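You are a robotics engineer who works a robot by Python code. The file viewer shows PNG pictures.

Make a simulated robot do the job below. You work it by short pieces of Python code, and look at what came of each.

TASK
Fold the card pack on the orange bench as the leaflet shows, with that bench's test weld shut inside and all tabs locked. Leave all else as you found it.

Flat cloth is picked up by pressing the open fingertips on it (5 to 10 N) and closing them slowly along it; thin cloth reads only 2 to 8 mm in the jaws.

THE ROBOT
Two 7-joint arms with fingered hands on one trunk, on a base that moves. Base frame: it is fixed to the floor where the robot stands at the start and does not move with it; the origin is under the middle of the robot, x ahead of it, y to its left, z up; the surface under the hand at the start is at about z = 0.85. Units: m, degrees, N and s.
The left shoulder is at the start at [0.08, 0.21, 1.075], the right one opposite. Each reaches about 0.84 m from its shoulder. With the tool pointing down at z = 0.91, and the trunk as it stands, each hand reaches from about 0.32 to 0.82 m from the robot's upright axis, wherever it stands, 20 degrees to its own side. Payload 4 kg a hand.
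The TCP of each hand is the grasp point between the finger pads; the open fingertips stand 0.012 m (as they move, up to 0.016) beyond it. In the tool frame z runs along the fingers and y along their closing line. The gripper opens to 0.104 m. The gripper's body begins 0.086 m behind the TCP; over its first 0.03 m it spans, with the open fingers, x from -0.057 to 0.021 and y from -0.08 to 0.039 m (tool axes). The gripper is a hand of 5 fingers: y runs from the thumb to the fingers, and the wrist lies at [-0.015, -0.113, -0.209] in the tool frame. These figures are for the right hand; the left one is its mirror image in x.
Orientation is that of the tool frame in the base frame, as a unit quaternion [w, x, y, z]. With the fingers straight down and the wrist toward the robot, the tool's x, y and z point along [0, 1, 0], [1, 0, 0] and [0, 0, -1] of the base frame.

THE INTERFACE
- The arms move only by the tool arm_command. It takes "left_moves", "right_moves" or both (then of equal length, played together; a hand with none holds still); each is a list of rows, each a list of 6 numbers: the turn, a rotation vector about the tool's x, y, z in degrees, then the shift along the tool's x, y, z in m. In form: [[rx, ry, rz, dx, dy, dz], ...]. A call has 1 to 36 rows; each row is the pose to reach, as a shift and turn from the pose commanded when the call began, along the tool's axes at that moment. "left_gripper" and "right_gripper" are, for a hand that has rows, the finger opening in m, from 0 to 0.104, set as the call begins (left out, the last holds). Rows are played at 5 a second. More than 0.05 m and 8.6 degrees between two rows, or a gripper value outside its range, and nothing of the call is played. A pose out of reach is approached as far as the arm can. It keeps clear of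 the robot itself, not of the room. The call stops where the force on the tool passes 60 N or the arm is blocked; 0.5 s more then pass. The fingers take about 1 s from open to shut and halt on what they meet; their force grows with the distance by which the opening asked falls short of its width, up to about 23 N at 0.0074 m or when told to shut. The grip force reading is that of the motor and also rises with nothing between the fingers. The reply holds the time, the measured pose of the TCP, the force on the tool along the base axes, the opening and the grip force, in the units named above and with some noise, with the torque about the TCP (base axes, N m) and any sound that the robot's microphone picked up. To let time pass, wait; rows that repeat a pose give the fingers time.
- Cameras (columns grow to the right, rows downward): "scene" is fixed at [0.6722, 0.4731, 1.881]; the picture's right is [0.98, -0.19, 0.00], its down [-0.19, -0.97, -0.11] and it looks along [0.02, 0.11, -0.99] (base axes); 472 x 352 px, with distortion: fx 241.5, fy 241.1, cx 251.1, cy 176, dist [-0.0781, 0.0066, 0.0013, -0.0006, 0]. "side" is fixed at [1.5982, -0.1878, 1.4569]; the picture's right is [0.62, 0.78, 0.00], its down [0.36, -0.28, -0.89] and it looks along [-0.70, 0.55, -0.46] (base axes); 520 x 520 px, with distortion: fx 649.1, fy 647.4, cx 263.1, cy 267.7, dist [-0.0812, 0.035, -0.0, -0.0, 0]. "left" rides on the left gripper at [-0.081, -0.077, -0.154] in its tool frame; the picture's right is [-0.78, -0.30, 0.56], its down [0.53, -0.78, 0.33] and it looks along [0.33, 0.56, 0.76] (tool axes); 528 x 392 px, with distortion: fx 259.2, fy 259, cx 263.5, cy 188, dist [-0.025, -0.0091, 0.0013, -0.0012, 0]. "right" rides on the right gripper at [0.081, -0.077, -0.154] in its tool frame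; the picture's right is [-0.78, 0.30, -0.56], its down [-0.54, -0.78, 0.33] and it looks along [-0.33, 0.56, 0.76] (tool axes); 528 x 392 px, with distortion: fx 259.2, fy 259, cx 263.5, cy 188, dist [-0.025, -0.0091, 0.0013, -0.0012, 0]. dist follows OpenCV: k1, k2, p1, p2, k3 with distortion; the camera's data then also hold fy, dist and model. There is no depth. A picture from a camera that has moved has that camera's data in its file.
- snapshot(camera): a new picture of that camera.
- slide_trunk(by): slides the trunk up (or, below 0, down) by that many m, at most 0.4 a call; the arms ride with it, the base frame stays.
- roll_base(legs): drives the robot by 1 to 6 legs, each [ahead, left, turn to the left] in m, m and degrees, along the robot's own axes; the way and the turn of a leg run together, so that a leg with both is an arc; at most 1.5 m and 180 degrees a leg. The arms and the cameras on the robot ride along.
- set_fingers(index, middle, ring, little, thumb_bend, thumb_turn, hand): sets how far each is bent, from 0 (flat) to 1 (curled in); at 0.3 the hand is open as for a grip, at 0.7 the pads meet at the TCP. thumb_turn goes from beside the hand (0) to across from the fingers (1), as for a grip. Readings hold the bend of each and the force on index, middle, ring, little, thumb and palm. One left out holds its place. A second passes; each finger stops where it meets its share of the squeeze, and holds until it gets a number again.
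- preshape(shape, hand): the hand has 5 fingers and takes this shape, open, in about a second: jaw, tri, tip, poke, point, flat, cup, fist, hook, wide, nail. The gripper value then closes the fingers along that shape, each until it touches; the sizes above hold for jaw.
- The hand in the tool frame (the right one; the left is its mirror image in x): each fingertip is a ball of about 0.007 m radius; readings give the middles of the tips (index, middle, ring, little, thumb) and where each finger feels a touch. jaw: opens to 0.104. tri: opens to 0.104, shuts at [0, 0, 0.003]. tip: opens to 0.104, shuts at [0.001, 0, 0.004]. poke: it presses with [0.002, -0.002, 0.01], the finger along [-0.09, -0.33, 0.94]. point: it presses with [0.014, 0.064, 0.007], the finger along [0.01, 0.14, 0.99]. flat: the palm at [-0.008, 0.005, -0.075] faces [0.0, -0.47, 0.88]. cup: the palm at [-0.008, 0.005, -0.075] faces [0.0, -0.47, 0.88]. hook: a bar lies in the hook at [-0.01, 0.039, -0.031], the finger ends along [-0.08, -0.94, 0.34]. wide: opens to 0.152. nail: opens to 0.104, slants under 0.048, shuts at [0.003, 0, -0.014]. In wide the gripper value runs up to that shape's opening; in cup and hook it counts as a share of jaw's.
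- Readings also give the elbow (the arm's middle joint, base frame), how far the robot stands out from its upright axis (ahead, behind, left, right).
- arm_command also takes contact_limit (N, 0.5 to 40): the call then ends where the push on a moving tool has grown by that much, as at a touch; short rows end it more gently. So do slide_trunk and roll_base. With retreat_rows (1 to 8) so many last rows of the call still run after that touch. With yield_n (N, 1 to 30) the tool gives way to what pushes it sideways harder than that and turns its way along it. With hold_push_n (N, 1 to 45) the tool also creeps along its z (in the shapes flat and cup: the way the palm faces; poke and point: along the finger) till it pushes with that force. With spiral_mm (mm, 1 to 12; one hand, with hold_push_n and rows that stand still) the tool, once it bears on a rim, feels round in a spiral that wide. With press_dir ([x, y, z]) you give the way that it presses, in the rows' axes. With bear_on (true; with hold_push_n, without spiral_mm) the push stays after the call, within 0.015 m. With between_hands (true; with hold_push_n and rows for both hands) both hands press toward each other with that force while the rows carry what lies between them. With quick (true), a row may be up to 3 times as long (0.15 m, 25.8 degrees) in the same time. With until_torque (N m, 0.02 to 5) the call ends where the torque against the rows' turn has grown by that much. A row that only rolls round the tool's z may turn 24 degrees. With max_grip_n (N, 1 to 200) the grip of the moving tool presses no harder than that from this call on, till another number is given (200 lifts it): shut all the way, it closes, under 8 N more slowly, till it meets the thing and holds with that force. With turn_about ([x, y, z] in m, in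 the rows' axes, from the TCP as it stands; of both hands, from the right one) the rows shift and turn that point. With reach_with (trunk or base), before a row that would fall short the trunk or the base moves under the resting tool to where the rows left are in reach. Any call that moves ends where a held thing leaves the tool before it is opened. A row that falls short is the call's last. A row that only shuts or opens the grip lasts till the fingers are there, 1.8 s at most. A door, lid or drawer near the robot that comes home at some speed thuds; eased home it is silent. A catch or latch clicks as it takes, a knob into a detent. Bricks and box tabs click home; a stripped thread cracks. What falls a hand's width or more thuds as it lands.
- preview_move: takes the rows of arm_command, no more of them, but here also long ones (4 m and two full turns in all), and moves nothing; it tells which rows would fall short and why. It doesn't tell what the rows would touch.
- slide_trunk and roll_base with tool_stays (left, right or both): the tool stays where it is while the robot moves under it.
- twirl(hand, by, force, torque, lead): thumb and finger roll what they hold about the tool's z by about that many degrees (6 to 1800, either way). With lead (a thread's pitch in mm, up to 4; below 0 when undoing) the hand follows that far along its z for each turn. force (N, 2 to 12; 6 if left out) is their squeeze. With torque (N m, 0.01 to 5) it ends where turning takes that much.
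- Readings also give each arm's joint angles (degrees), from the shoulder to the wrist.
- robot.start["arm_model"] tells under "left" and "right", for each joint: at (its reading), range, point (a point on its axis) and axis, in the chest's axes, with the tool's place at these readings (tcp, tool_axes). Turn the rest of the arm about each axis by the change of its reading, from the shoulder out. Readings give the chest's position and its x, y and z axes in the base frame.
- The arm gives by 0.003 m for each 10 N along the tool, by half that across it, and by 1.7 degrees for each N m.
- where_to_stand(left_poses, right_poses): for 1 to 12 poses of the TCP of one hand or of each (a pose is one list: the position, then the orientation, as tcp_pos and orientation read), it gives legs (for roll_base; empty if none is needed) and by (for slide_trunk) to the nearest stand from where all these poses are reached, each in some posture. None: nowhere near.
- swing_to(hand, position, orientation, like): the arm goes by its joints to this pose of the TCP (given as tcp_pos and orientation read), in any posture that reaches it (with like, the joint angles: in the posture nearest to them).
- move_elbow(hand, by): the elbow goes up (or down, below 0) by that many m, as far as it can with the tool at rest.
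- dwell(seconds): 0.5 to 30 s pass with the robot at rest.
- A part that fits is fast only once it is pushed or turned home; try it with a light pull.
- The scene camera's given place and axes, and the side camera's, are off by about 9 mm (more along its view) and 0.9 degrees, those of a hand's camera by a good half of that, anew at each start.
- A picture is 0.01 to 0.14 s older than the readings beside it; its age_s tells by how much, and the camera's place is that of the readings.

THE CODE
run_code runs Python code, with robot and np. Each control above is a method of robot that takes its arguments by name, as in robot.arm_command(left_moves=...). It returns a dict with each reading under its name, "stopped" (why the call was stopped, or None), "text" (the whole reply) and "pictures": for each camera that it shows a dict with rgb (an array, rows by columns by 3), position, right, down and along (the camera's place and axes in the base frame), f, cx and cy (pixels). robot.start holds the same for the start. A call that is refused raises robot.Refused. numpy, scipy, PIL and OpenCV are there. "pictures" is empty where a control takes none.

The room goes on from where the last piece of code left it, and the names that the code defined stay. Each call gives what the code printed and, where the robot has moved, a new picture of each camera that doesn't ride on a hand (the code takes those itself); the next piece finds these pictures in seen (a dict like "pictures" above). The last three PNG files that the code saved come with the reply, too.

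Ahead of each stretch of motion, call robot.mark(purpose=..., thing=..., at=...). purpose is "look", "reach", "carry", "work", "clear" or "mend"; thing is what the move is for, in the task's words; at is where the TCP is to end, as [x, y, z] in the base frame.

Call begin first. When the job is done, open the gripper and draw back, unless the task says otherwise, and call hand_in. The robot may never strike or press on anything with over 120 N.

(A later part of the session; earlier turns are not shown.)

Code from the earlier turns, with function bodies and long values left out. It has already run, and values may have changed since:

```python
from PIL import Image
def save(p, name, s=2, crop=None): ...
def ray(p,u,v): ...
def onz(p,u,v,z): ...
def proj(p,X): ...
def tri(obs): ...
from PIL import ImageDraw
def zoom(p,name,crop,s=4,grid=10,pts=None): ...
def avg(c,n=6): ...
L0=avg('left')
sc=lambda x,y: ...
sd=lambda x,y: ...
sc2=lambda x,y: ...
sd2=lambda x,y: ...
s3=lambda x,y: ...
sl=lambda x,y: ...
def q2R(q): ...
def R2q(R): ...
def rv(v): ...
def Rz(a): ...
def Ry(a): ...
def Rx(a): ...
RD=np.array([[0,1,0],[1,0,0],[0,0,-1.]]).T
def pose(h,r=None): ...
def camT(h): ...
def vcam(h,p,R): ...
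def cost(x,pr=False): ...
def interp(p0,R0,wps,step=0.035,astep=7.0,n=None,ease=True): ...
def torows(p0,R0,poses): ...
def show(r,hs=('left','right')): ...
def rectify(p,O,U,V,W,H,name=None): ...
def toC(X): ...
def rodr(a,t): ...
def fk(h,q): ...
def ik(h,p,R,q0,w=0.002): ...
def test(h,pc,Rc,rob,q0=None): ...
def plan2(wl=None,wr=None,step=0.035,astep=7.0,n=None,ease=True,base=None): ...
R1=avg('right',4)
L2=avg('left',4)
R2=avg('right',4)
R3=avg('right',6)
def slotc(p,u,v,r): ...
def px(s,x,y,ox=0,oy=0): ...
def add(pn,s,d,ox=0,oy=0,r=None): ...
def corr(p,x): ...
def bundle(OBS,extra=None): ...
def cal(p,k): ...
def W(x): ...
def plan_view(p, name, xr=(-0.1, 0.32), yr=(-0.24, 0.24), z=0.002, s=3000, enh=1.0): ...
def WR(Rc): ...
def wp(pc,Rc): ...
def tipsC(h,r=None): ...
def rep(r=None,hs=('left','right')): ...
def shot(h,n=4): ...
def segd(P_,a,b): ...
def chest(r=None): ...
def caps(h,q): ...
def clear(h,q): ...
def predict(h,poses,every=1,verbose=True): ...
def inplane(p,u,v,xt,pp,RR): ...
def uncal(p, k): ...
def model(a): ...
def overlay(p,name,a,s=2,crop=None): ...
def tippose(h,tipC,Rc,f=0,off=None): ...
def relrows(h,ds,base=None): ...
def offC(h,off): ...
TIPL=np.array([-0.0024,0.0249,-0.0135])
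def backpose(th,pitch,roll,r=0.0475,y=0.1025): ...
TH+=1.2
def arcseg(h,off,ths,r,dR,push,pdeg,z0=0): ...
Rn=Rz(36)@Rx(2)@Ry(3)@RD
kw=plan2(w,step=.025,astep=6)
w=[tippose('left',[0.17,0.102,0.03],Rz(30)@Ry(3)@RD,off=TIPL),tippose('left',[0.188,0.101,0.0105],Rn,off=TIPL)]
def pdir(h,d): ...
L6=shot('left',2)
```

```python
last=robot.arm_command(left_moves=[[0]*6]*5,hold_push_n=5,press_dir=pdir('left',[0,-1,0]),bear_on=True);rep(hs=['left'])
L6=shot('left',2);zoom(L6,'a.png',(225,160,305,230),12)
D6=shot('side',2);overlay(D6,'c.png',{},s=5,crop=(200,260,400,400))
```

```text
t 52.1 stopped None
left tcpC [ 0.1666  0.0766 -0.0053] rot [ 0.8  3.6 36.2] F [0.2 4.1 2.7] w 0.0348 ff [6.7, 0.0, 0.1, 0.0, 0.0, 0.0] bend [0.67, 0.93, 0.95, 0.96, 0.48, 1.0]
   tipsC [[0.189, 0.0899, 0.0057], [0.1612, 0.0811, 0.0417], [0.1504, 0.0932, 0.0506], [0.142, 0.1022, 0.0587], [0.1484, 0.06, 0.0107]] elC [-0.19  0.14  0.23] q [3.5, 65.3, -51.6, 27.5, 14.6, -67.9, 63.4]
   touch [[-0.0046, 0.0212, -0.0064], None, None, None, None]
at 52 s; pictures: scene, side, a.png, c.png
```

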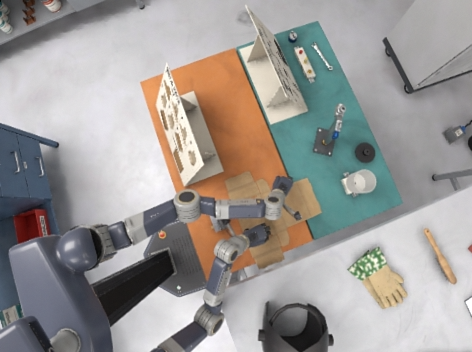

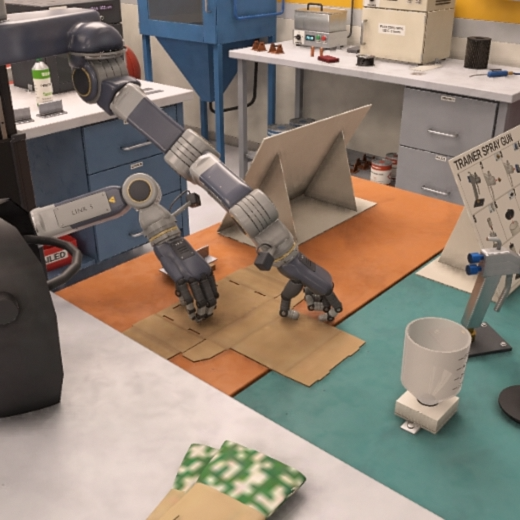

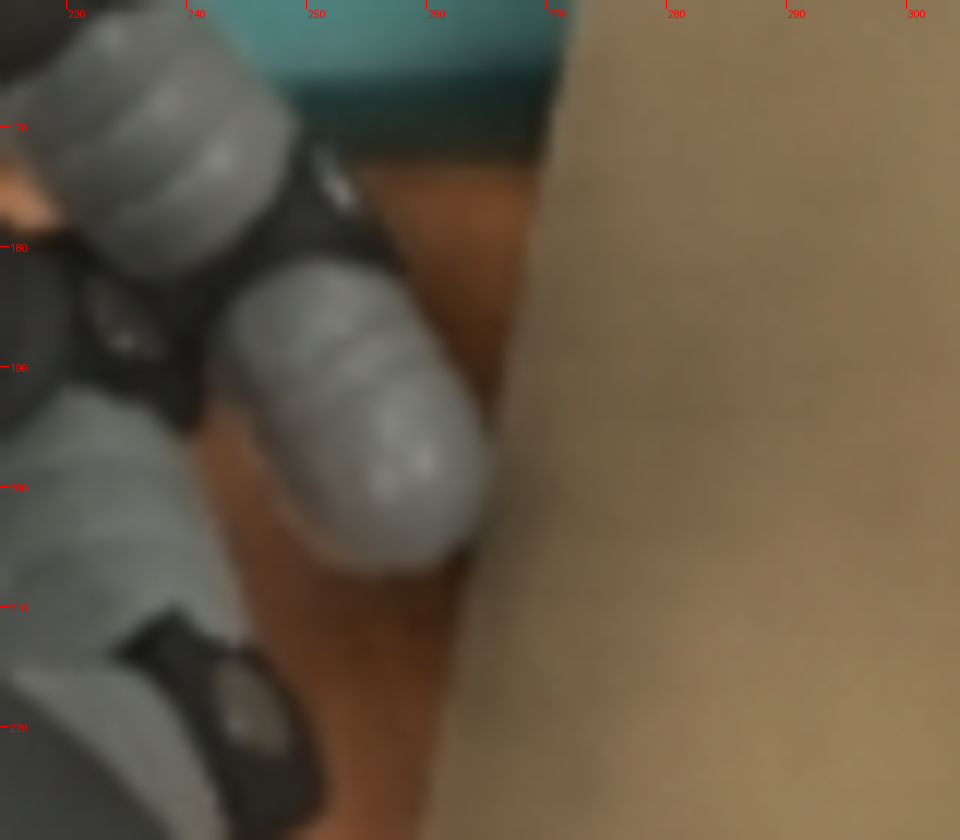

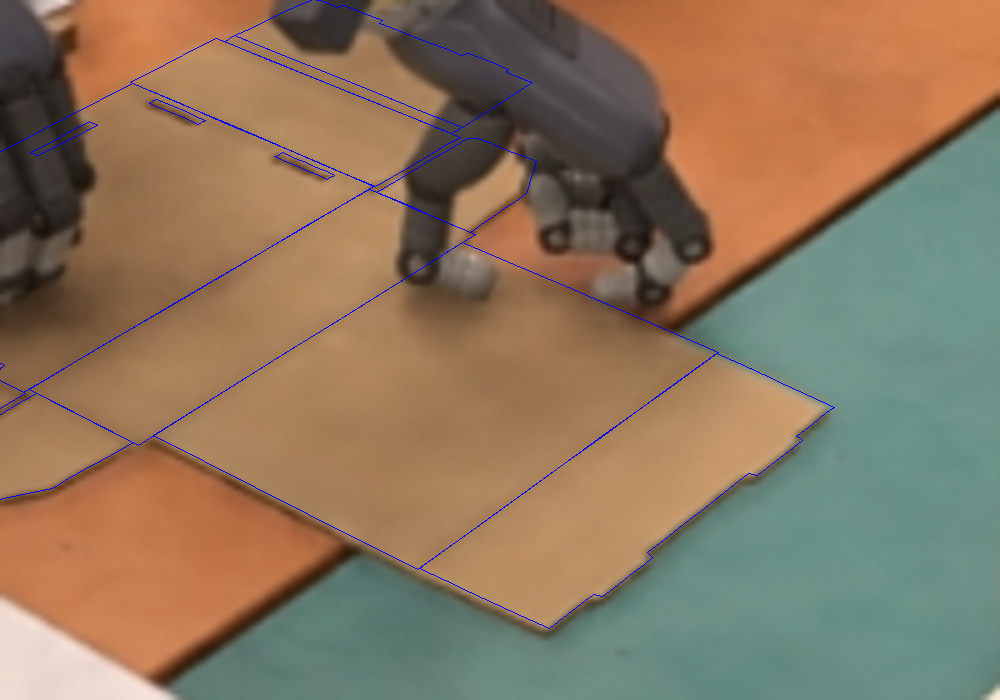

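```python
NC=np.array([-0.0046,0.0212,-0.0072]);c=offC('left',NC);print(c)
def arcY(h,off,ths,dR,hx=0.0665,hz=0.002,dr=0,dy=0):
    p,R=pose(h); c=offC(h,off); Rc=Rz(-TH)@R; r=np.hypot(c[0]-hx,c[2]-hz); t0=np.degrees(np.arctan2(c[2]-hz,c[0]-hx)); out=[]
    for t in ths:
        s=t/ths[-1]; a=np.radians(t0+t)
        out.append(tippose(h,[hx+(r+dr*s)*np.cos(a),c[1]+dy*s,hz+(r+dr*s)*np.sin(a)],rv(np.array(dR)*s)@Rc,off=off))
    return out
ps=arcY('left',NC,[1.5,5,11,19,28,37,46,53,56],[0,-12,0],dr=-0.0005)
robot.mark(purpose='work',thing='fold the back wall up',at=ps[-1][0].tolist())
last=robot.arm_command(left_moves=torows(*pose('left'),ps),hold_push_n=5,press_dir=pdir('left',[0,-1,0]),bear_on=True);rep();print(offC('left',NC))
L6=shot('left',2);overlay(L6,'a.png',{'back':56},s=2)
D6=shot('side',2);overlay(D6,'c.png',{'back':56},s=4,crop=(100,150,400,420))
```

```text
[0.1868 0.0855 0.0006]
t 54.4 stopped None
left tcpC [0.1154 0.065  0.0885] rot [-2.9 -8.  36.2] F [ 0.1 -0.1  0.3] w 0.0354 ff [0.1, 0.0, 0.1, 0.0, 0.1, 0.0] bend [0.69, 0.93, 0.95, 0.96, 0.48, 1.0]
   tipsC [[0.1336, 0.0775, 0.105], [0.1004, 0.0694, 0.1334], [0.0879, 0.0816, 0.1399], [0.0781, 0.0905, 0.1461], [0.0943, 0.0484, 0.1003]] elC [-0.23  0.19  0.19] q [16.9, 56.4, -54.3, 69.5, 4.6, -86.2, 70.9]
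right tcpC [-0.0118 -0.0432  0.0139] rot [ 0.7 -0.5 -1.1] F [-3.2 -0.8 31.4] w 0.0463 ff [9.1, 2.9, 0.0, 0.0, 19.5, 0.1] bend [0.55, 0.53, 0.51, 0.51, 0.5, 1.0]
   tipsC [[0.0147, -0.0381, 0.0101], [0.0169, -0.0546, 0.0111], [0.0204, -0.0703, 0.0138], [0.0221, -0.0863, 0.026], [-0.0444, -0.0452, 0.0103]] elC [-0.3  -0.29  0.12] q [-11.6, 40.3, -42.1, 74.5, -2.3, -80.9, 51.4]
   touch [[0.0088, 0.0274, 0.0109], [-0.0119, 0.0276, 0.0108], None, None, [0.0009, -0.0364, 0.0112]]
[0.134  0.0739 0.0985]
at 54 s; pictures: scene, side, a.png, c.png
```

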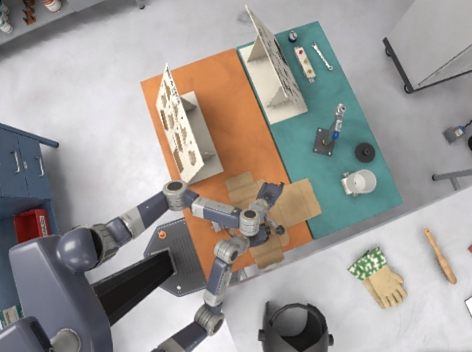

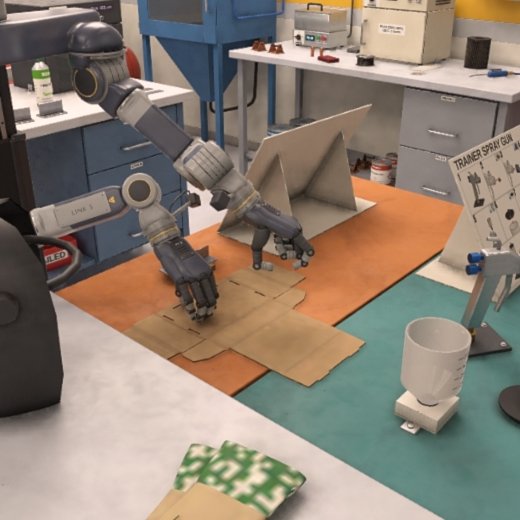

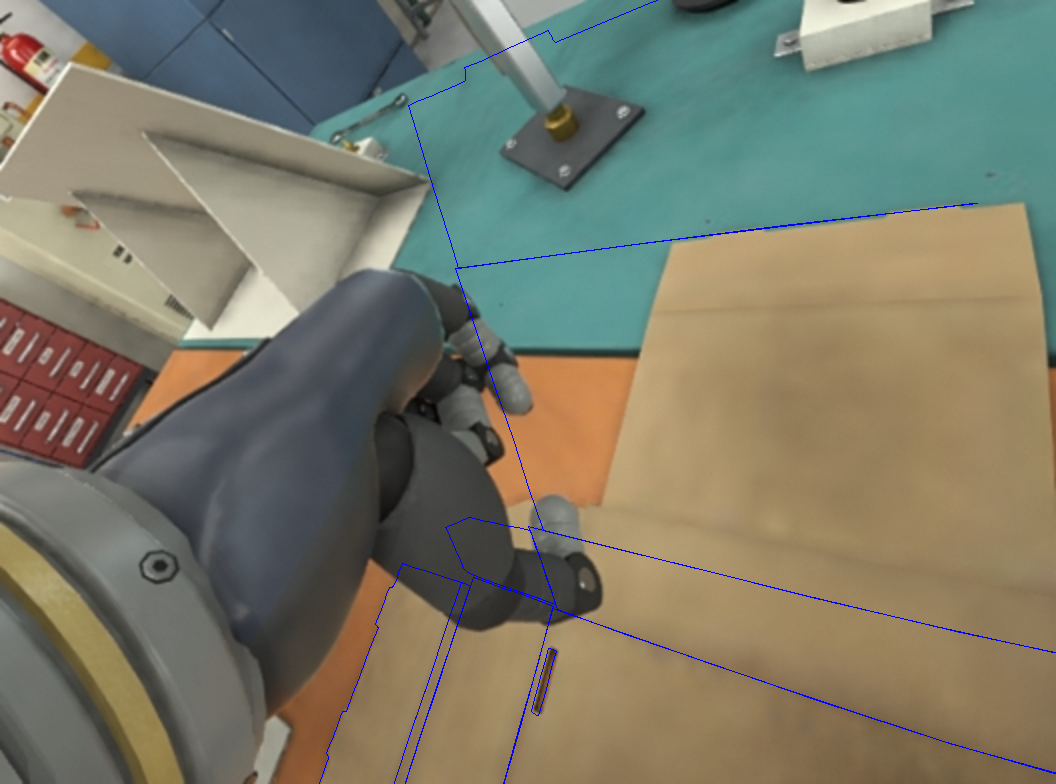

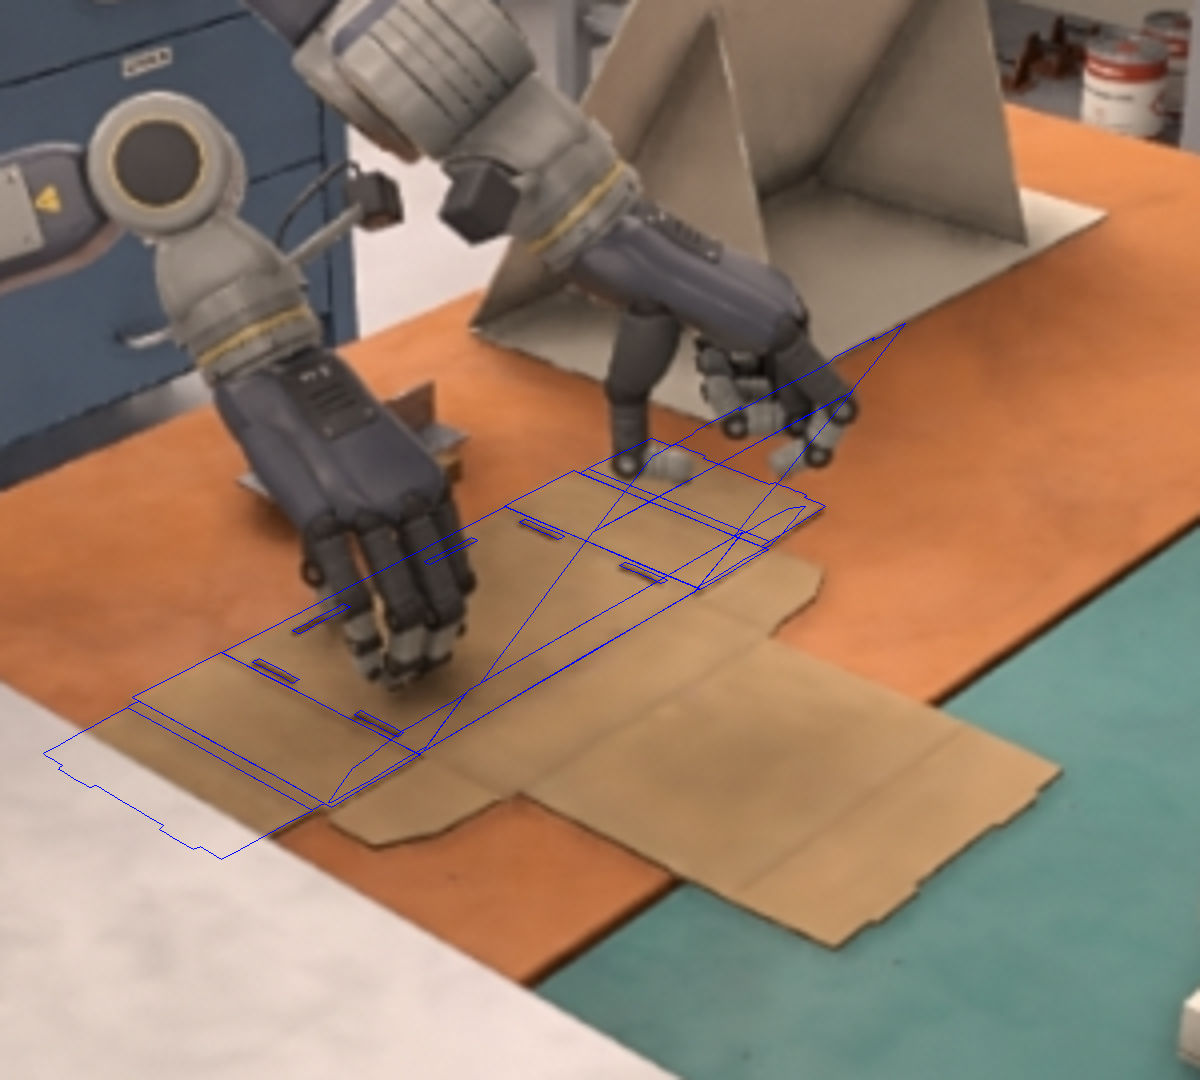

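```python
R7=shot('right',4)
def lineo(p,name,crop,s,lines):
    im=Image.fromarray(p['rgb']).crop(crop);im=im.resize((int(im.width*s),int(im.height*s)),Image.BICUBIC);d=ImageDraw.Draw(im)
    for (a,b,col) in lines:
        uv=(proj(p,np.array([np.array(a)+(np.array(b)-a)*t for t in np.linspace(0,1,12)]))-crop[:2]+.5)*s
        d.line([tuple(x) for x in uv],fill=col)
    im.save(name)
zoom(R7,'a.png',(300,0,440,392),3.5)
zoom(L0,'b.png',(420,0,528,230),5)
zoom(L2,'c.png',(200,60,528,300),4)
for nm,p,pts in [('R3',cal(R3,'R'),[(378,975),(552,556),(674,265)])]:
    for u,v in pts: print('bench edge',toC(onz(p,u/2.5,v/2.5,0.8003)))
L2c=cal(L2,'L');R3c=cal(R3,'R');R1c=cal(R1,'R');R2c=cal(R2,'R')
print('white top edge',[toC(onz(R1c,u/2,v/2,0.85)) for u,v in[(100,560),(378,0)]],[toC(onz(L2c,u/2,v/2,0.85)) for u,v in[(778,476),(335,0)]])
```

```text
bench edge [-0.225  -0.1812  0.    ]
bench edge [-0.0401 -0.182   0.    ]
bench edge [ 0.2072 -0.1831  0.    ]
white top edge [array([-0.2541, -0.2266,  0.0497]), array([ 0.235 , -0.2161,  0.0497])] [array([-0.2603, -0.227 ,  0.0497]), array([ 0.7668, -0.238 ,  0.0497])]
at 54 s; pictures: a.png, b.png, c.png
```

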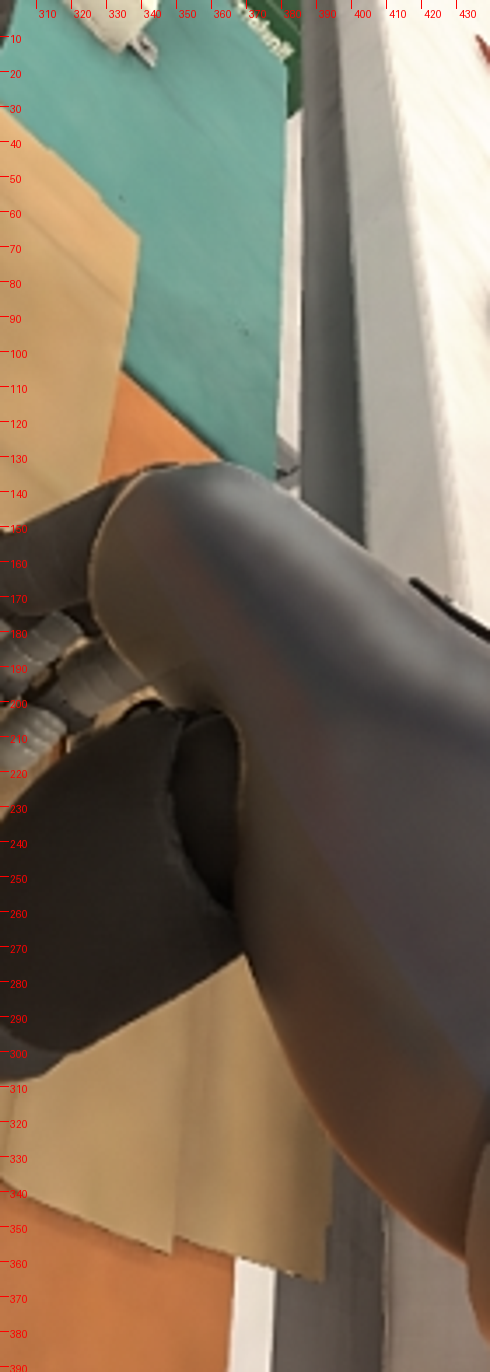

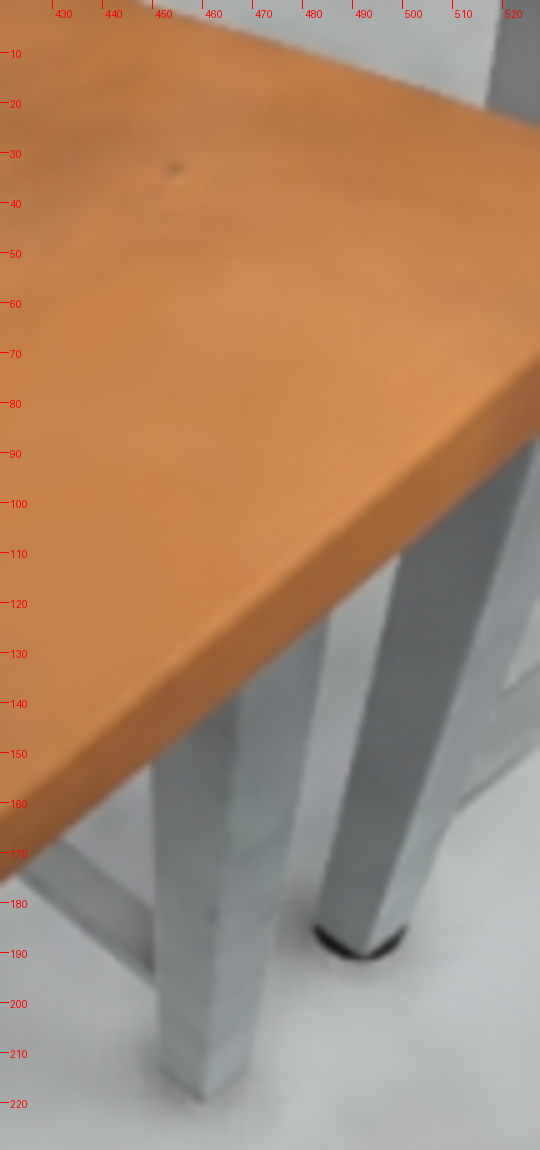

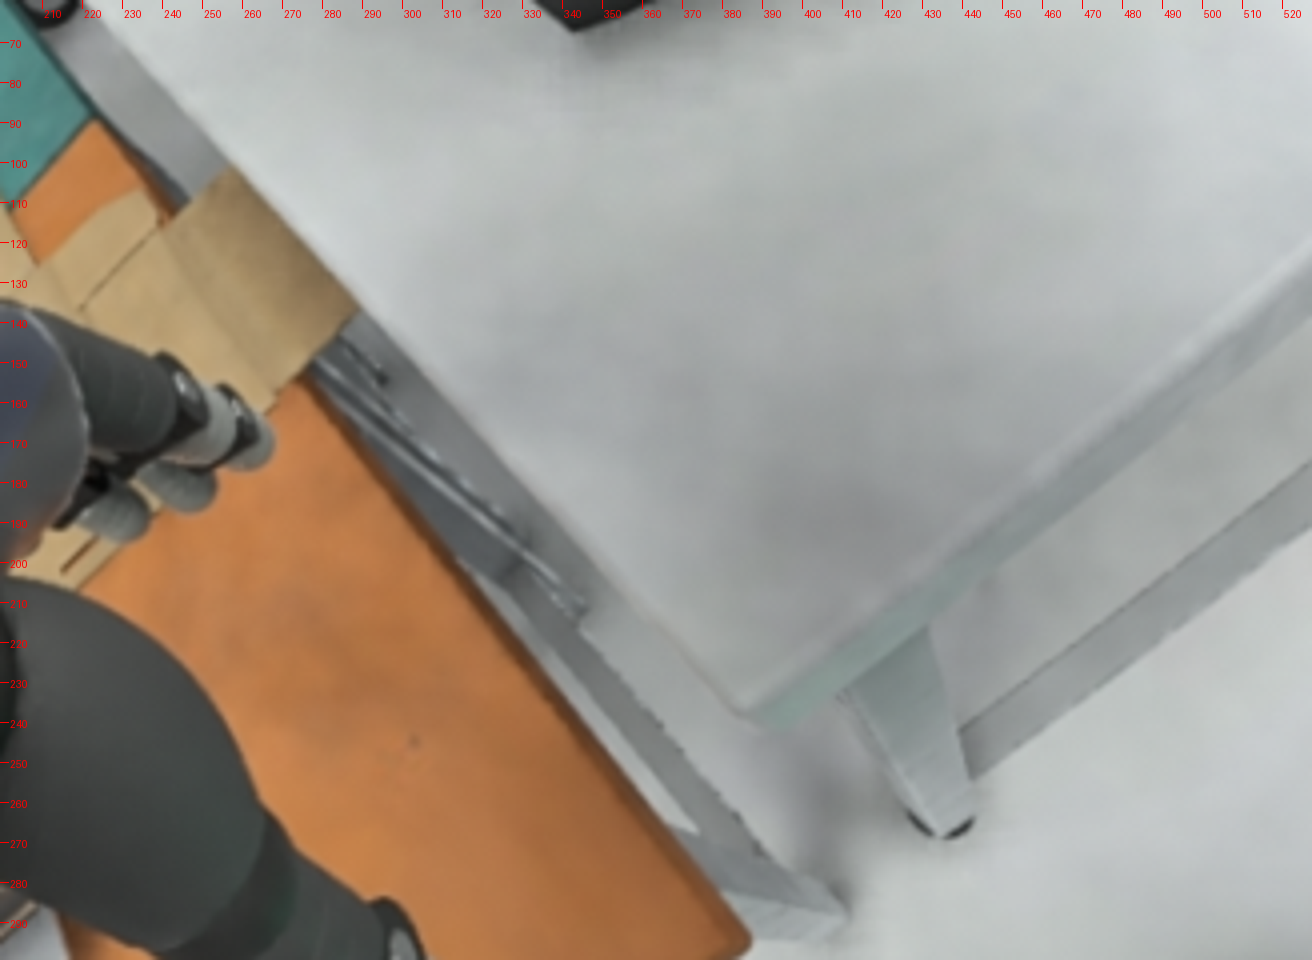

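```python
Rp=Rx(-22)@Ry(-10)@RD
PK=np.array([0.002,-0.002,0.01])
w=[wp([-0.012,-0.05,0.04],RD),tippose('right',[0.0,-0.14,0.05],Rx(-10)@Ry(-5)@RD,off=PK)]
w2=[tippose('right',[0.03,-0.203,0.03],Rp,off=PK),tippose('right',[0.03,-0.203,-0.008],Rp,off=PK)]
predict('right',interp(*pose('right'),w+w2),every=2)
robot.mark(purpose='mend',thing='card pack: tip it up by its overhanging flap',at=w2[-1][0].tolist())
last=robot.arm_command(**plan2(None,w,step=.03))
last=robot.preshape(shape='poke',hand='right');rep(hs=['right']);print(last['right_fingertips'])
R7=shot('right',2);overlay(R7,'a.png',{},s=2.5)
```

```text
1 [-0.009 -0.071  0.045] err 0.000 0.0 [ -8.  42. -42.  79.  -2. -86.  46.] [(np.float64(0.033), 'elbow', 'white'), (np.float64(0.052), 'fore', 'white')]
3 [ 0.    -0.134  0.059] err 0.000 0.0 [ -0.  39. -45.  86.  -6. -88.  38.] [(np.float64(0.031), 'elbow', 'white'), (np.float64(0.05), 'fore', 'white')]
5 [ 0.026 -0.192  0.043] err 0.000 0.0 [  6.  37. -50.  83. -14. -82.  32.] [(np.float64(0.032), 'elbow', 'white'), (np.float64(0.05), 'fore', 'white')]
7 [ 0.03  -0.201  0.002] err 0.000 0.0 [  8.  34. -52.  79. -18. -75.  34.] [(np.float64(0.022), 'hand', 'white'), (np.float64(0.036), 'elbow', 'white')]
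t 57.9 stopped None
right tcpC [-0.0021 -0.1419  0.0428] rot [-10.6  -4.4   0. ] F [-0.  -0.1  0. ] w 0.0004 ff [0.0, 0.1, 0.0, 0.0, 0.0, 0.1] bend [0.66, 0.92, 0.92, 0.93, 1.0, 0.94]
   tipsC [[0.0042, -0.1407, 0.0386], [-0.0085, -0.1426, 0.0884], [-0.0136, -0.1569, 0.0963], [-0.0159, -0.1705, 0.104], [-0.0034, -0.1244, 0.0793]] elC [-0.31 -0.33  0.12] q [0.1, 36.5, -44.8, 86.4, -8.9, -87.3, 37.3]
[[0.002, 0.006, 0.0044], [-0.0091, -0.0028, -0.045], [-0.0247, -0.0074, -0.0505], [-0.0395, -0.0092, -0.0558], [0.0105, 0.0017, -0.0391]]
at 58 s; pictures: scene, side, a.png
```

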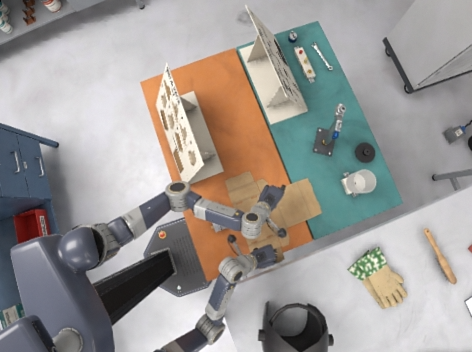

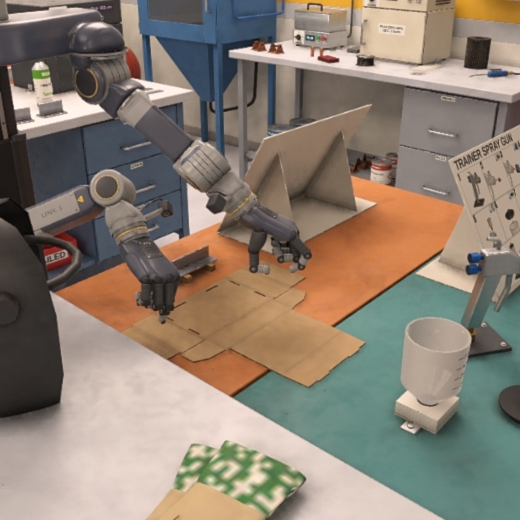

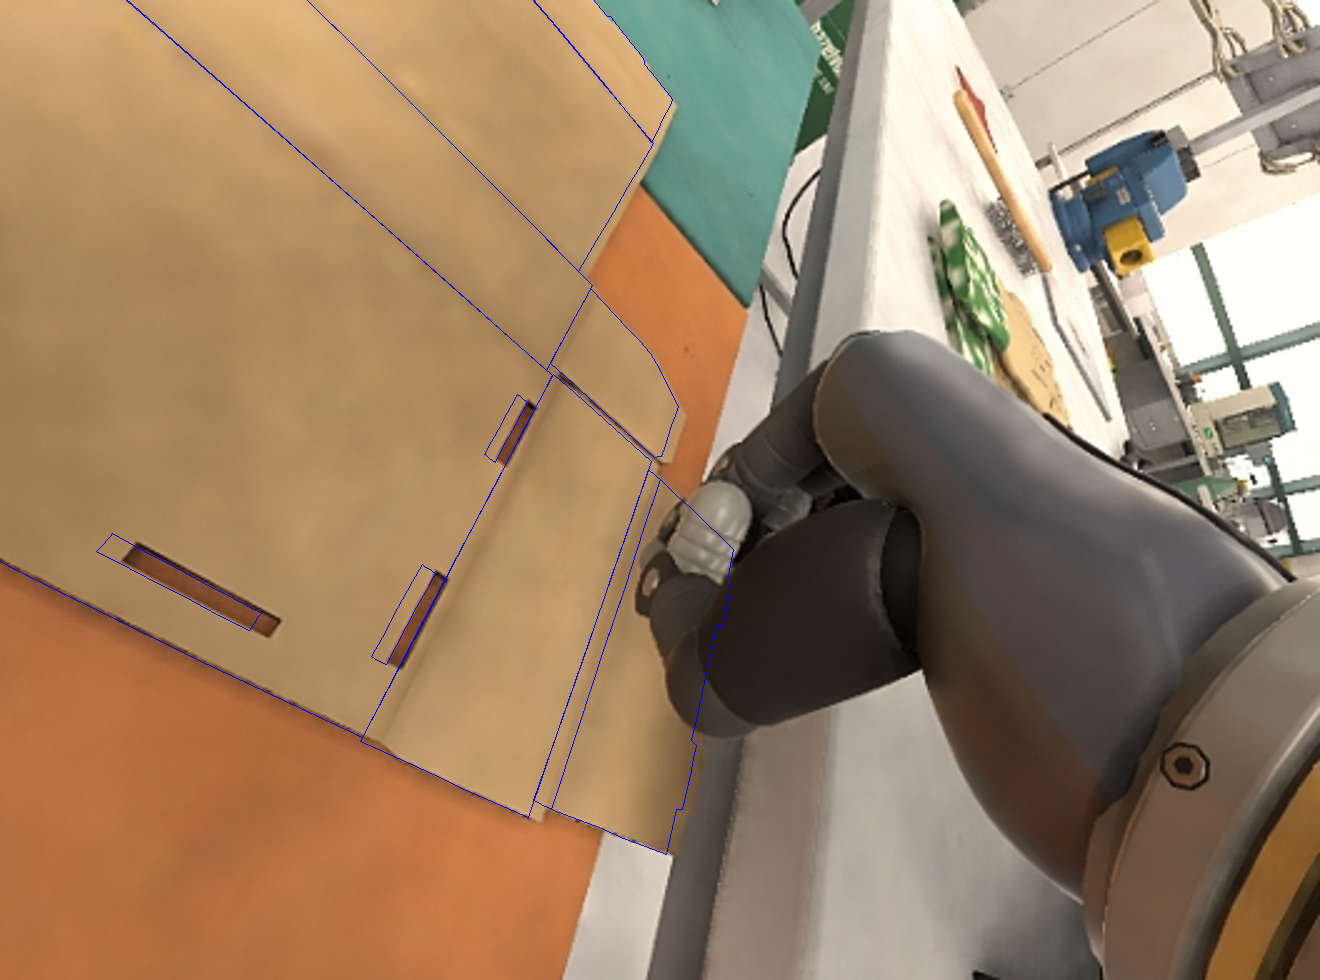

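```python
for k,(u,v,z) in {'edge':(604,835,.8003),'edge2':(563,978,.8003),'edge3':(748,312,.8003),'flapend':(673,856,.8023),'white top':(818,960,.85),'white top2':(868,320,.85),'white low':(706,960,.82),'white low2':(818,340,.82)}.items(): print(k,toC(onz(R7,u/2.5,v/2.5,z)))
w2=[tippose('right',[0.02,-0.19,0.03],Rx(-20)@Ry(-9)@RD,off=PK),tippose('right',[0.032,-0.206,0.010],Rp,off=PK)]
last=robot.arm_command(**plan2(None,w2,step=.02));rep(hs=['right']);print(offC('right',PK))
R7=shot('right',2);overlay(R7,'a.png',{},s=2.5)
```

```text
edge [-0.0632 -0.1831  0.    ]
edge2 [-0.1005 -0.1827  0.    ]
edge3 [ 0.2048 -0.1832  0.    ]
flapend [-0.0607 -0.2129  0.002 ]
white top [-0.0788 -0.2299  0.0497]
white top2 [ 0.2108 -0.2257  0.0497]
white low [-0.086  -0.2177  0.0197]
white low2 [ 0.2098 -0.2229  0.0197]
t 59.4 stopped None
right tcpC [ 0.0332 -0.2039  0.021 ] rot [-21.8 -10.    1.8] F [ 0.3  0.9 -0.7] w 0.0004 ff [0.0, 0.1, 0.0, 0.0, 0.0, 0.1] bend [0.71, 0.93, 0.95, 0.96, 1.0, 1.0]
   tipsC [[0.0335, -0.2031, 0.0169], [0.0213, -0.195, 0.0667], [0.0162, -0.2075, 0.079], [0.0148, -0.2151, 0.0905], [0.0228, -0.1835, 0.0551]] elC [-0.33 -0.35  0.11] q [7.9, 34.2, -50.4, 82.1, -17.7, -77.8, 31.8]
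[ 0.033  -0.2059  0.0108]
at 59 s; pictures: scene, side, a.png
```

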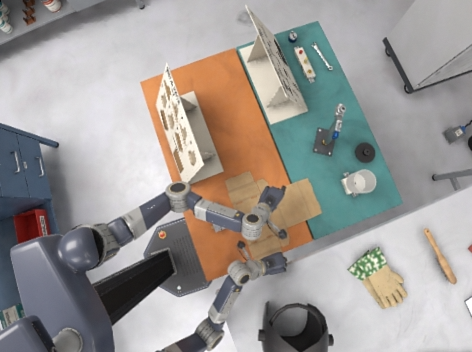

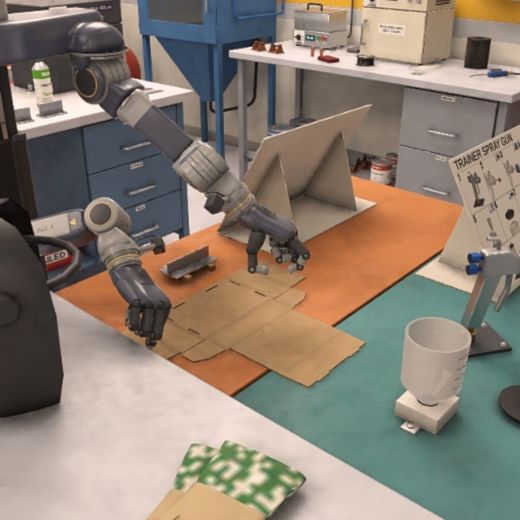

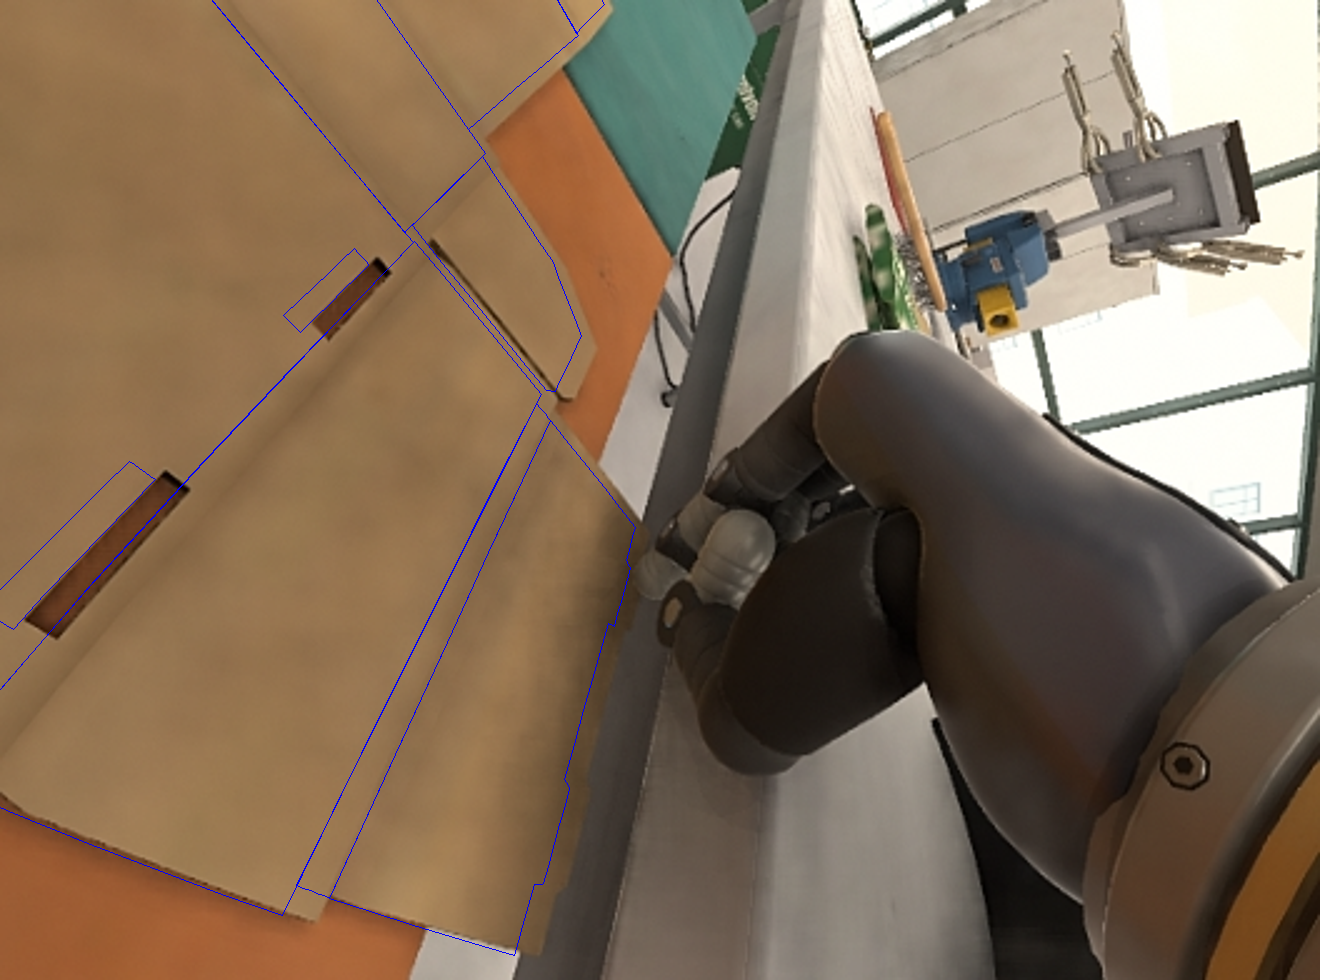

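```python
robot.mark(purpose='work',thing='card pack: tip it up by its overhanging flap',at=W([0.033,-0.204,0.006]).tolist())
last=robot.arm_command(right_moves=relrows('right',[[0,0,-z] for z in (.004,.008,.011,.013,.015)]),contact_limit=10);rep(hs=['right']);print(offC('right',PK))
R7=shot('right',2);overlay(R7,'a.png',{},s=2)
D7=shot('side',2);overlay(D7,'c.png',{},s=4,crop=(100,200,400,420))
```

```text
t 60.9 stopped None
right tcpC [ 0.033  -0.2039  0.0065] rot [-21.7 -10.1   1.8] F [ 1.  -1.1  4.1] w 0.0004 ff [4.4, 0.0, 0.1, 0.0, 0.0, 0.0] bend [0.71, 0.93, 0.95, 0.96, 1.0, 1.0]
   tipsC [[0.0333, -0.2031, 0.0024], [0.021, -0.195, 0.0522], [0.0159, -0.2075, 0.0645], [0.0146, -0.2152, 0.0759], [0.0225, -0.1835, 0.0406]] elC [-0.33 -0.35  0.11] q [7.8, 33.1, -50.7, 80.4, -18.9, -75.6, 33.1]
   touch [[0.0042, 0.0032, 0.0102], None, None, None, None]
[ 0.0328 -0.2058 -0.0037]
at 61 s; pictures: scene, side, a.png, c.png
```

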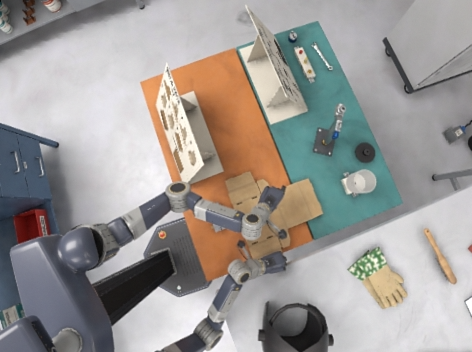

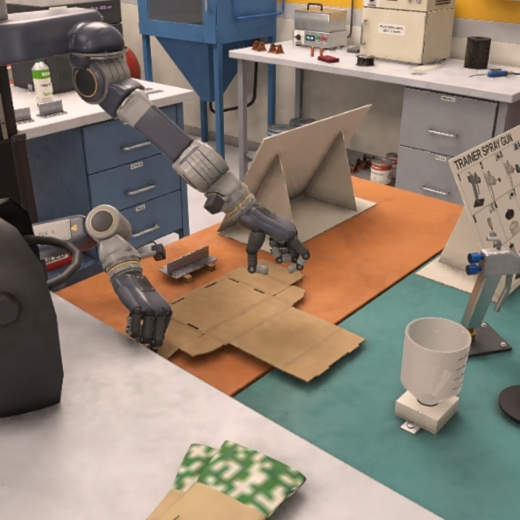

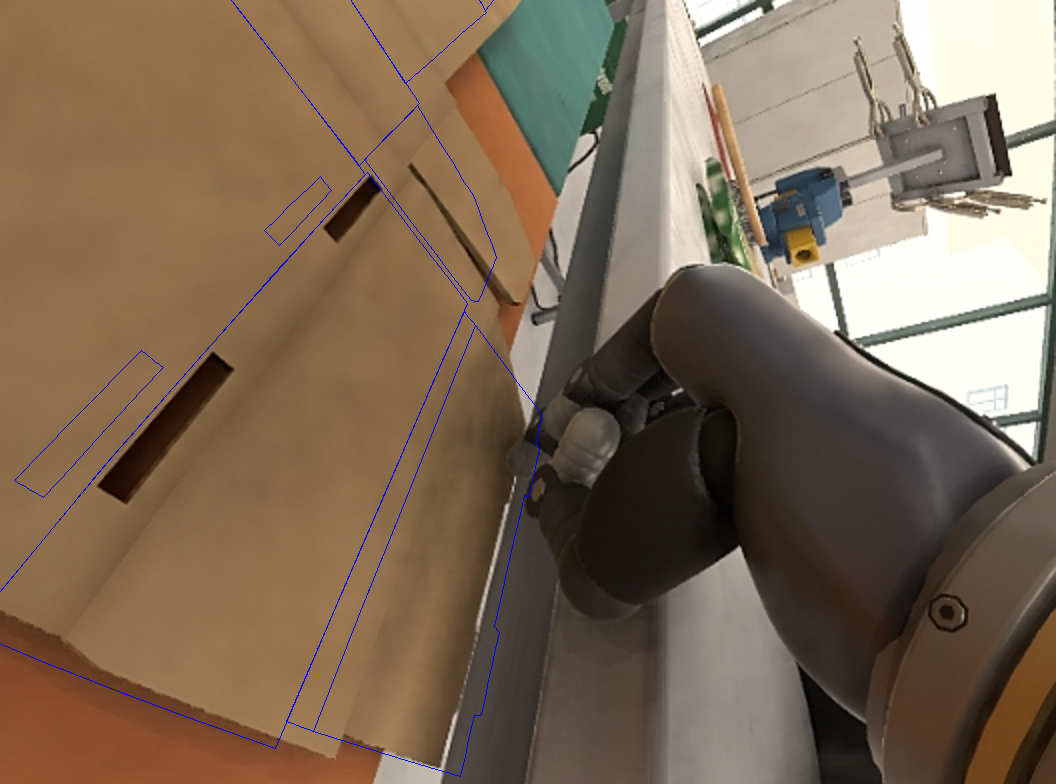

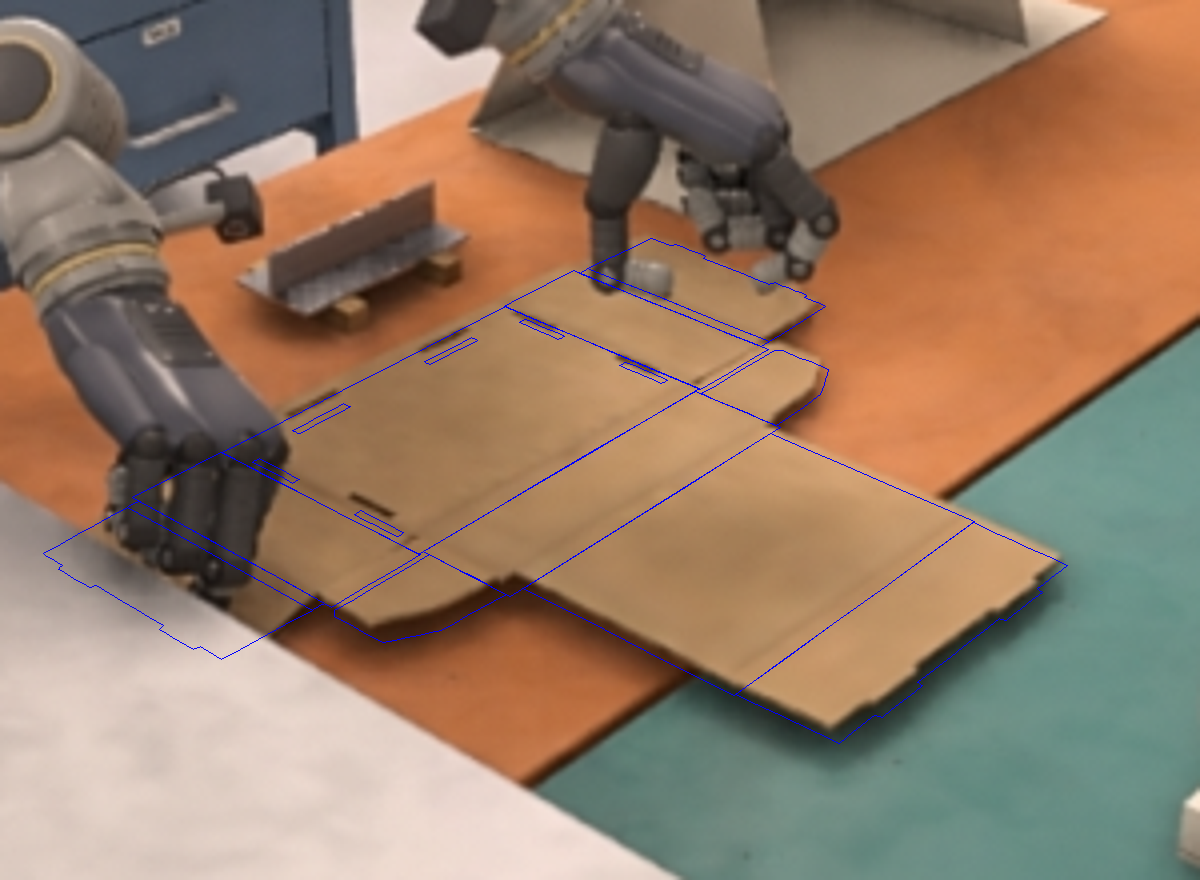

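```python
last=robot.arm_command(right_moves=relrows('right',[[0,.0006,-.0018],[0,.0012,-.0035]]),contact_limit=10);rep(hs=['right']);print(offC('right',PK))
R7=shot('right',2);overlay(R7,'a.png',{},s=2)
D7=shot('side',2);overlay(D7,'c.png',{},s=4,crop=(100,200,400,420))
L7=shot('left',2);overlay(L7,'b.png',{},s=2)
```

```text
t 61.8 stopped None
right tcpC [ 0.0345 -0.2025  0.0033] rot [-22.  -10.2   1.7] F [-0.3 -1.2  4. ] w 0.0004 ff [4.1, 0.0, 0.4, 0.1, 0.1, 0.0] bend [0.71, 0.93, 0.95, 0.96, 1.0, 1.0]
   tipsC [[0.0344, -0.2008, 0.0001], [0.0225, -0.1933, 0.0489], [0.0173, -0.2058, 0.0613], [0.0159, -0.2134, 0.0728], [0.024, -0.1819, 0.0373]] elC [-0.33 -0.35  0.1 ] q [7.7, 33.0, -50.7, 79.8, -19.2, -75.0, 33.4]
   touch [[0.0048, 0.0023, 0.0108], None, None, None, None]
[ 0.0344 -0.2044 -0.0069]
at 62 s; pictures: scene, side, a.png, c.png, b.png
```

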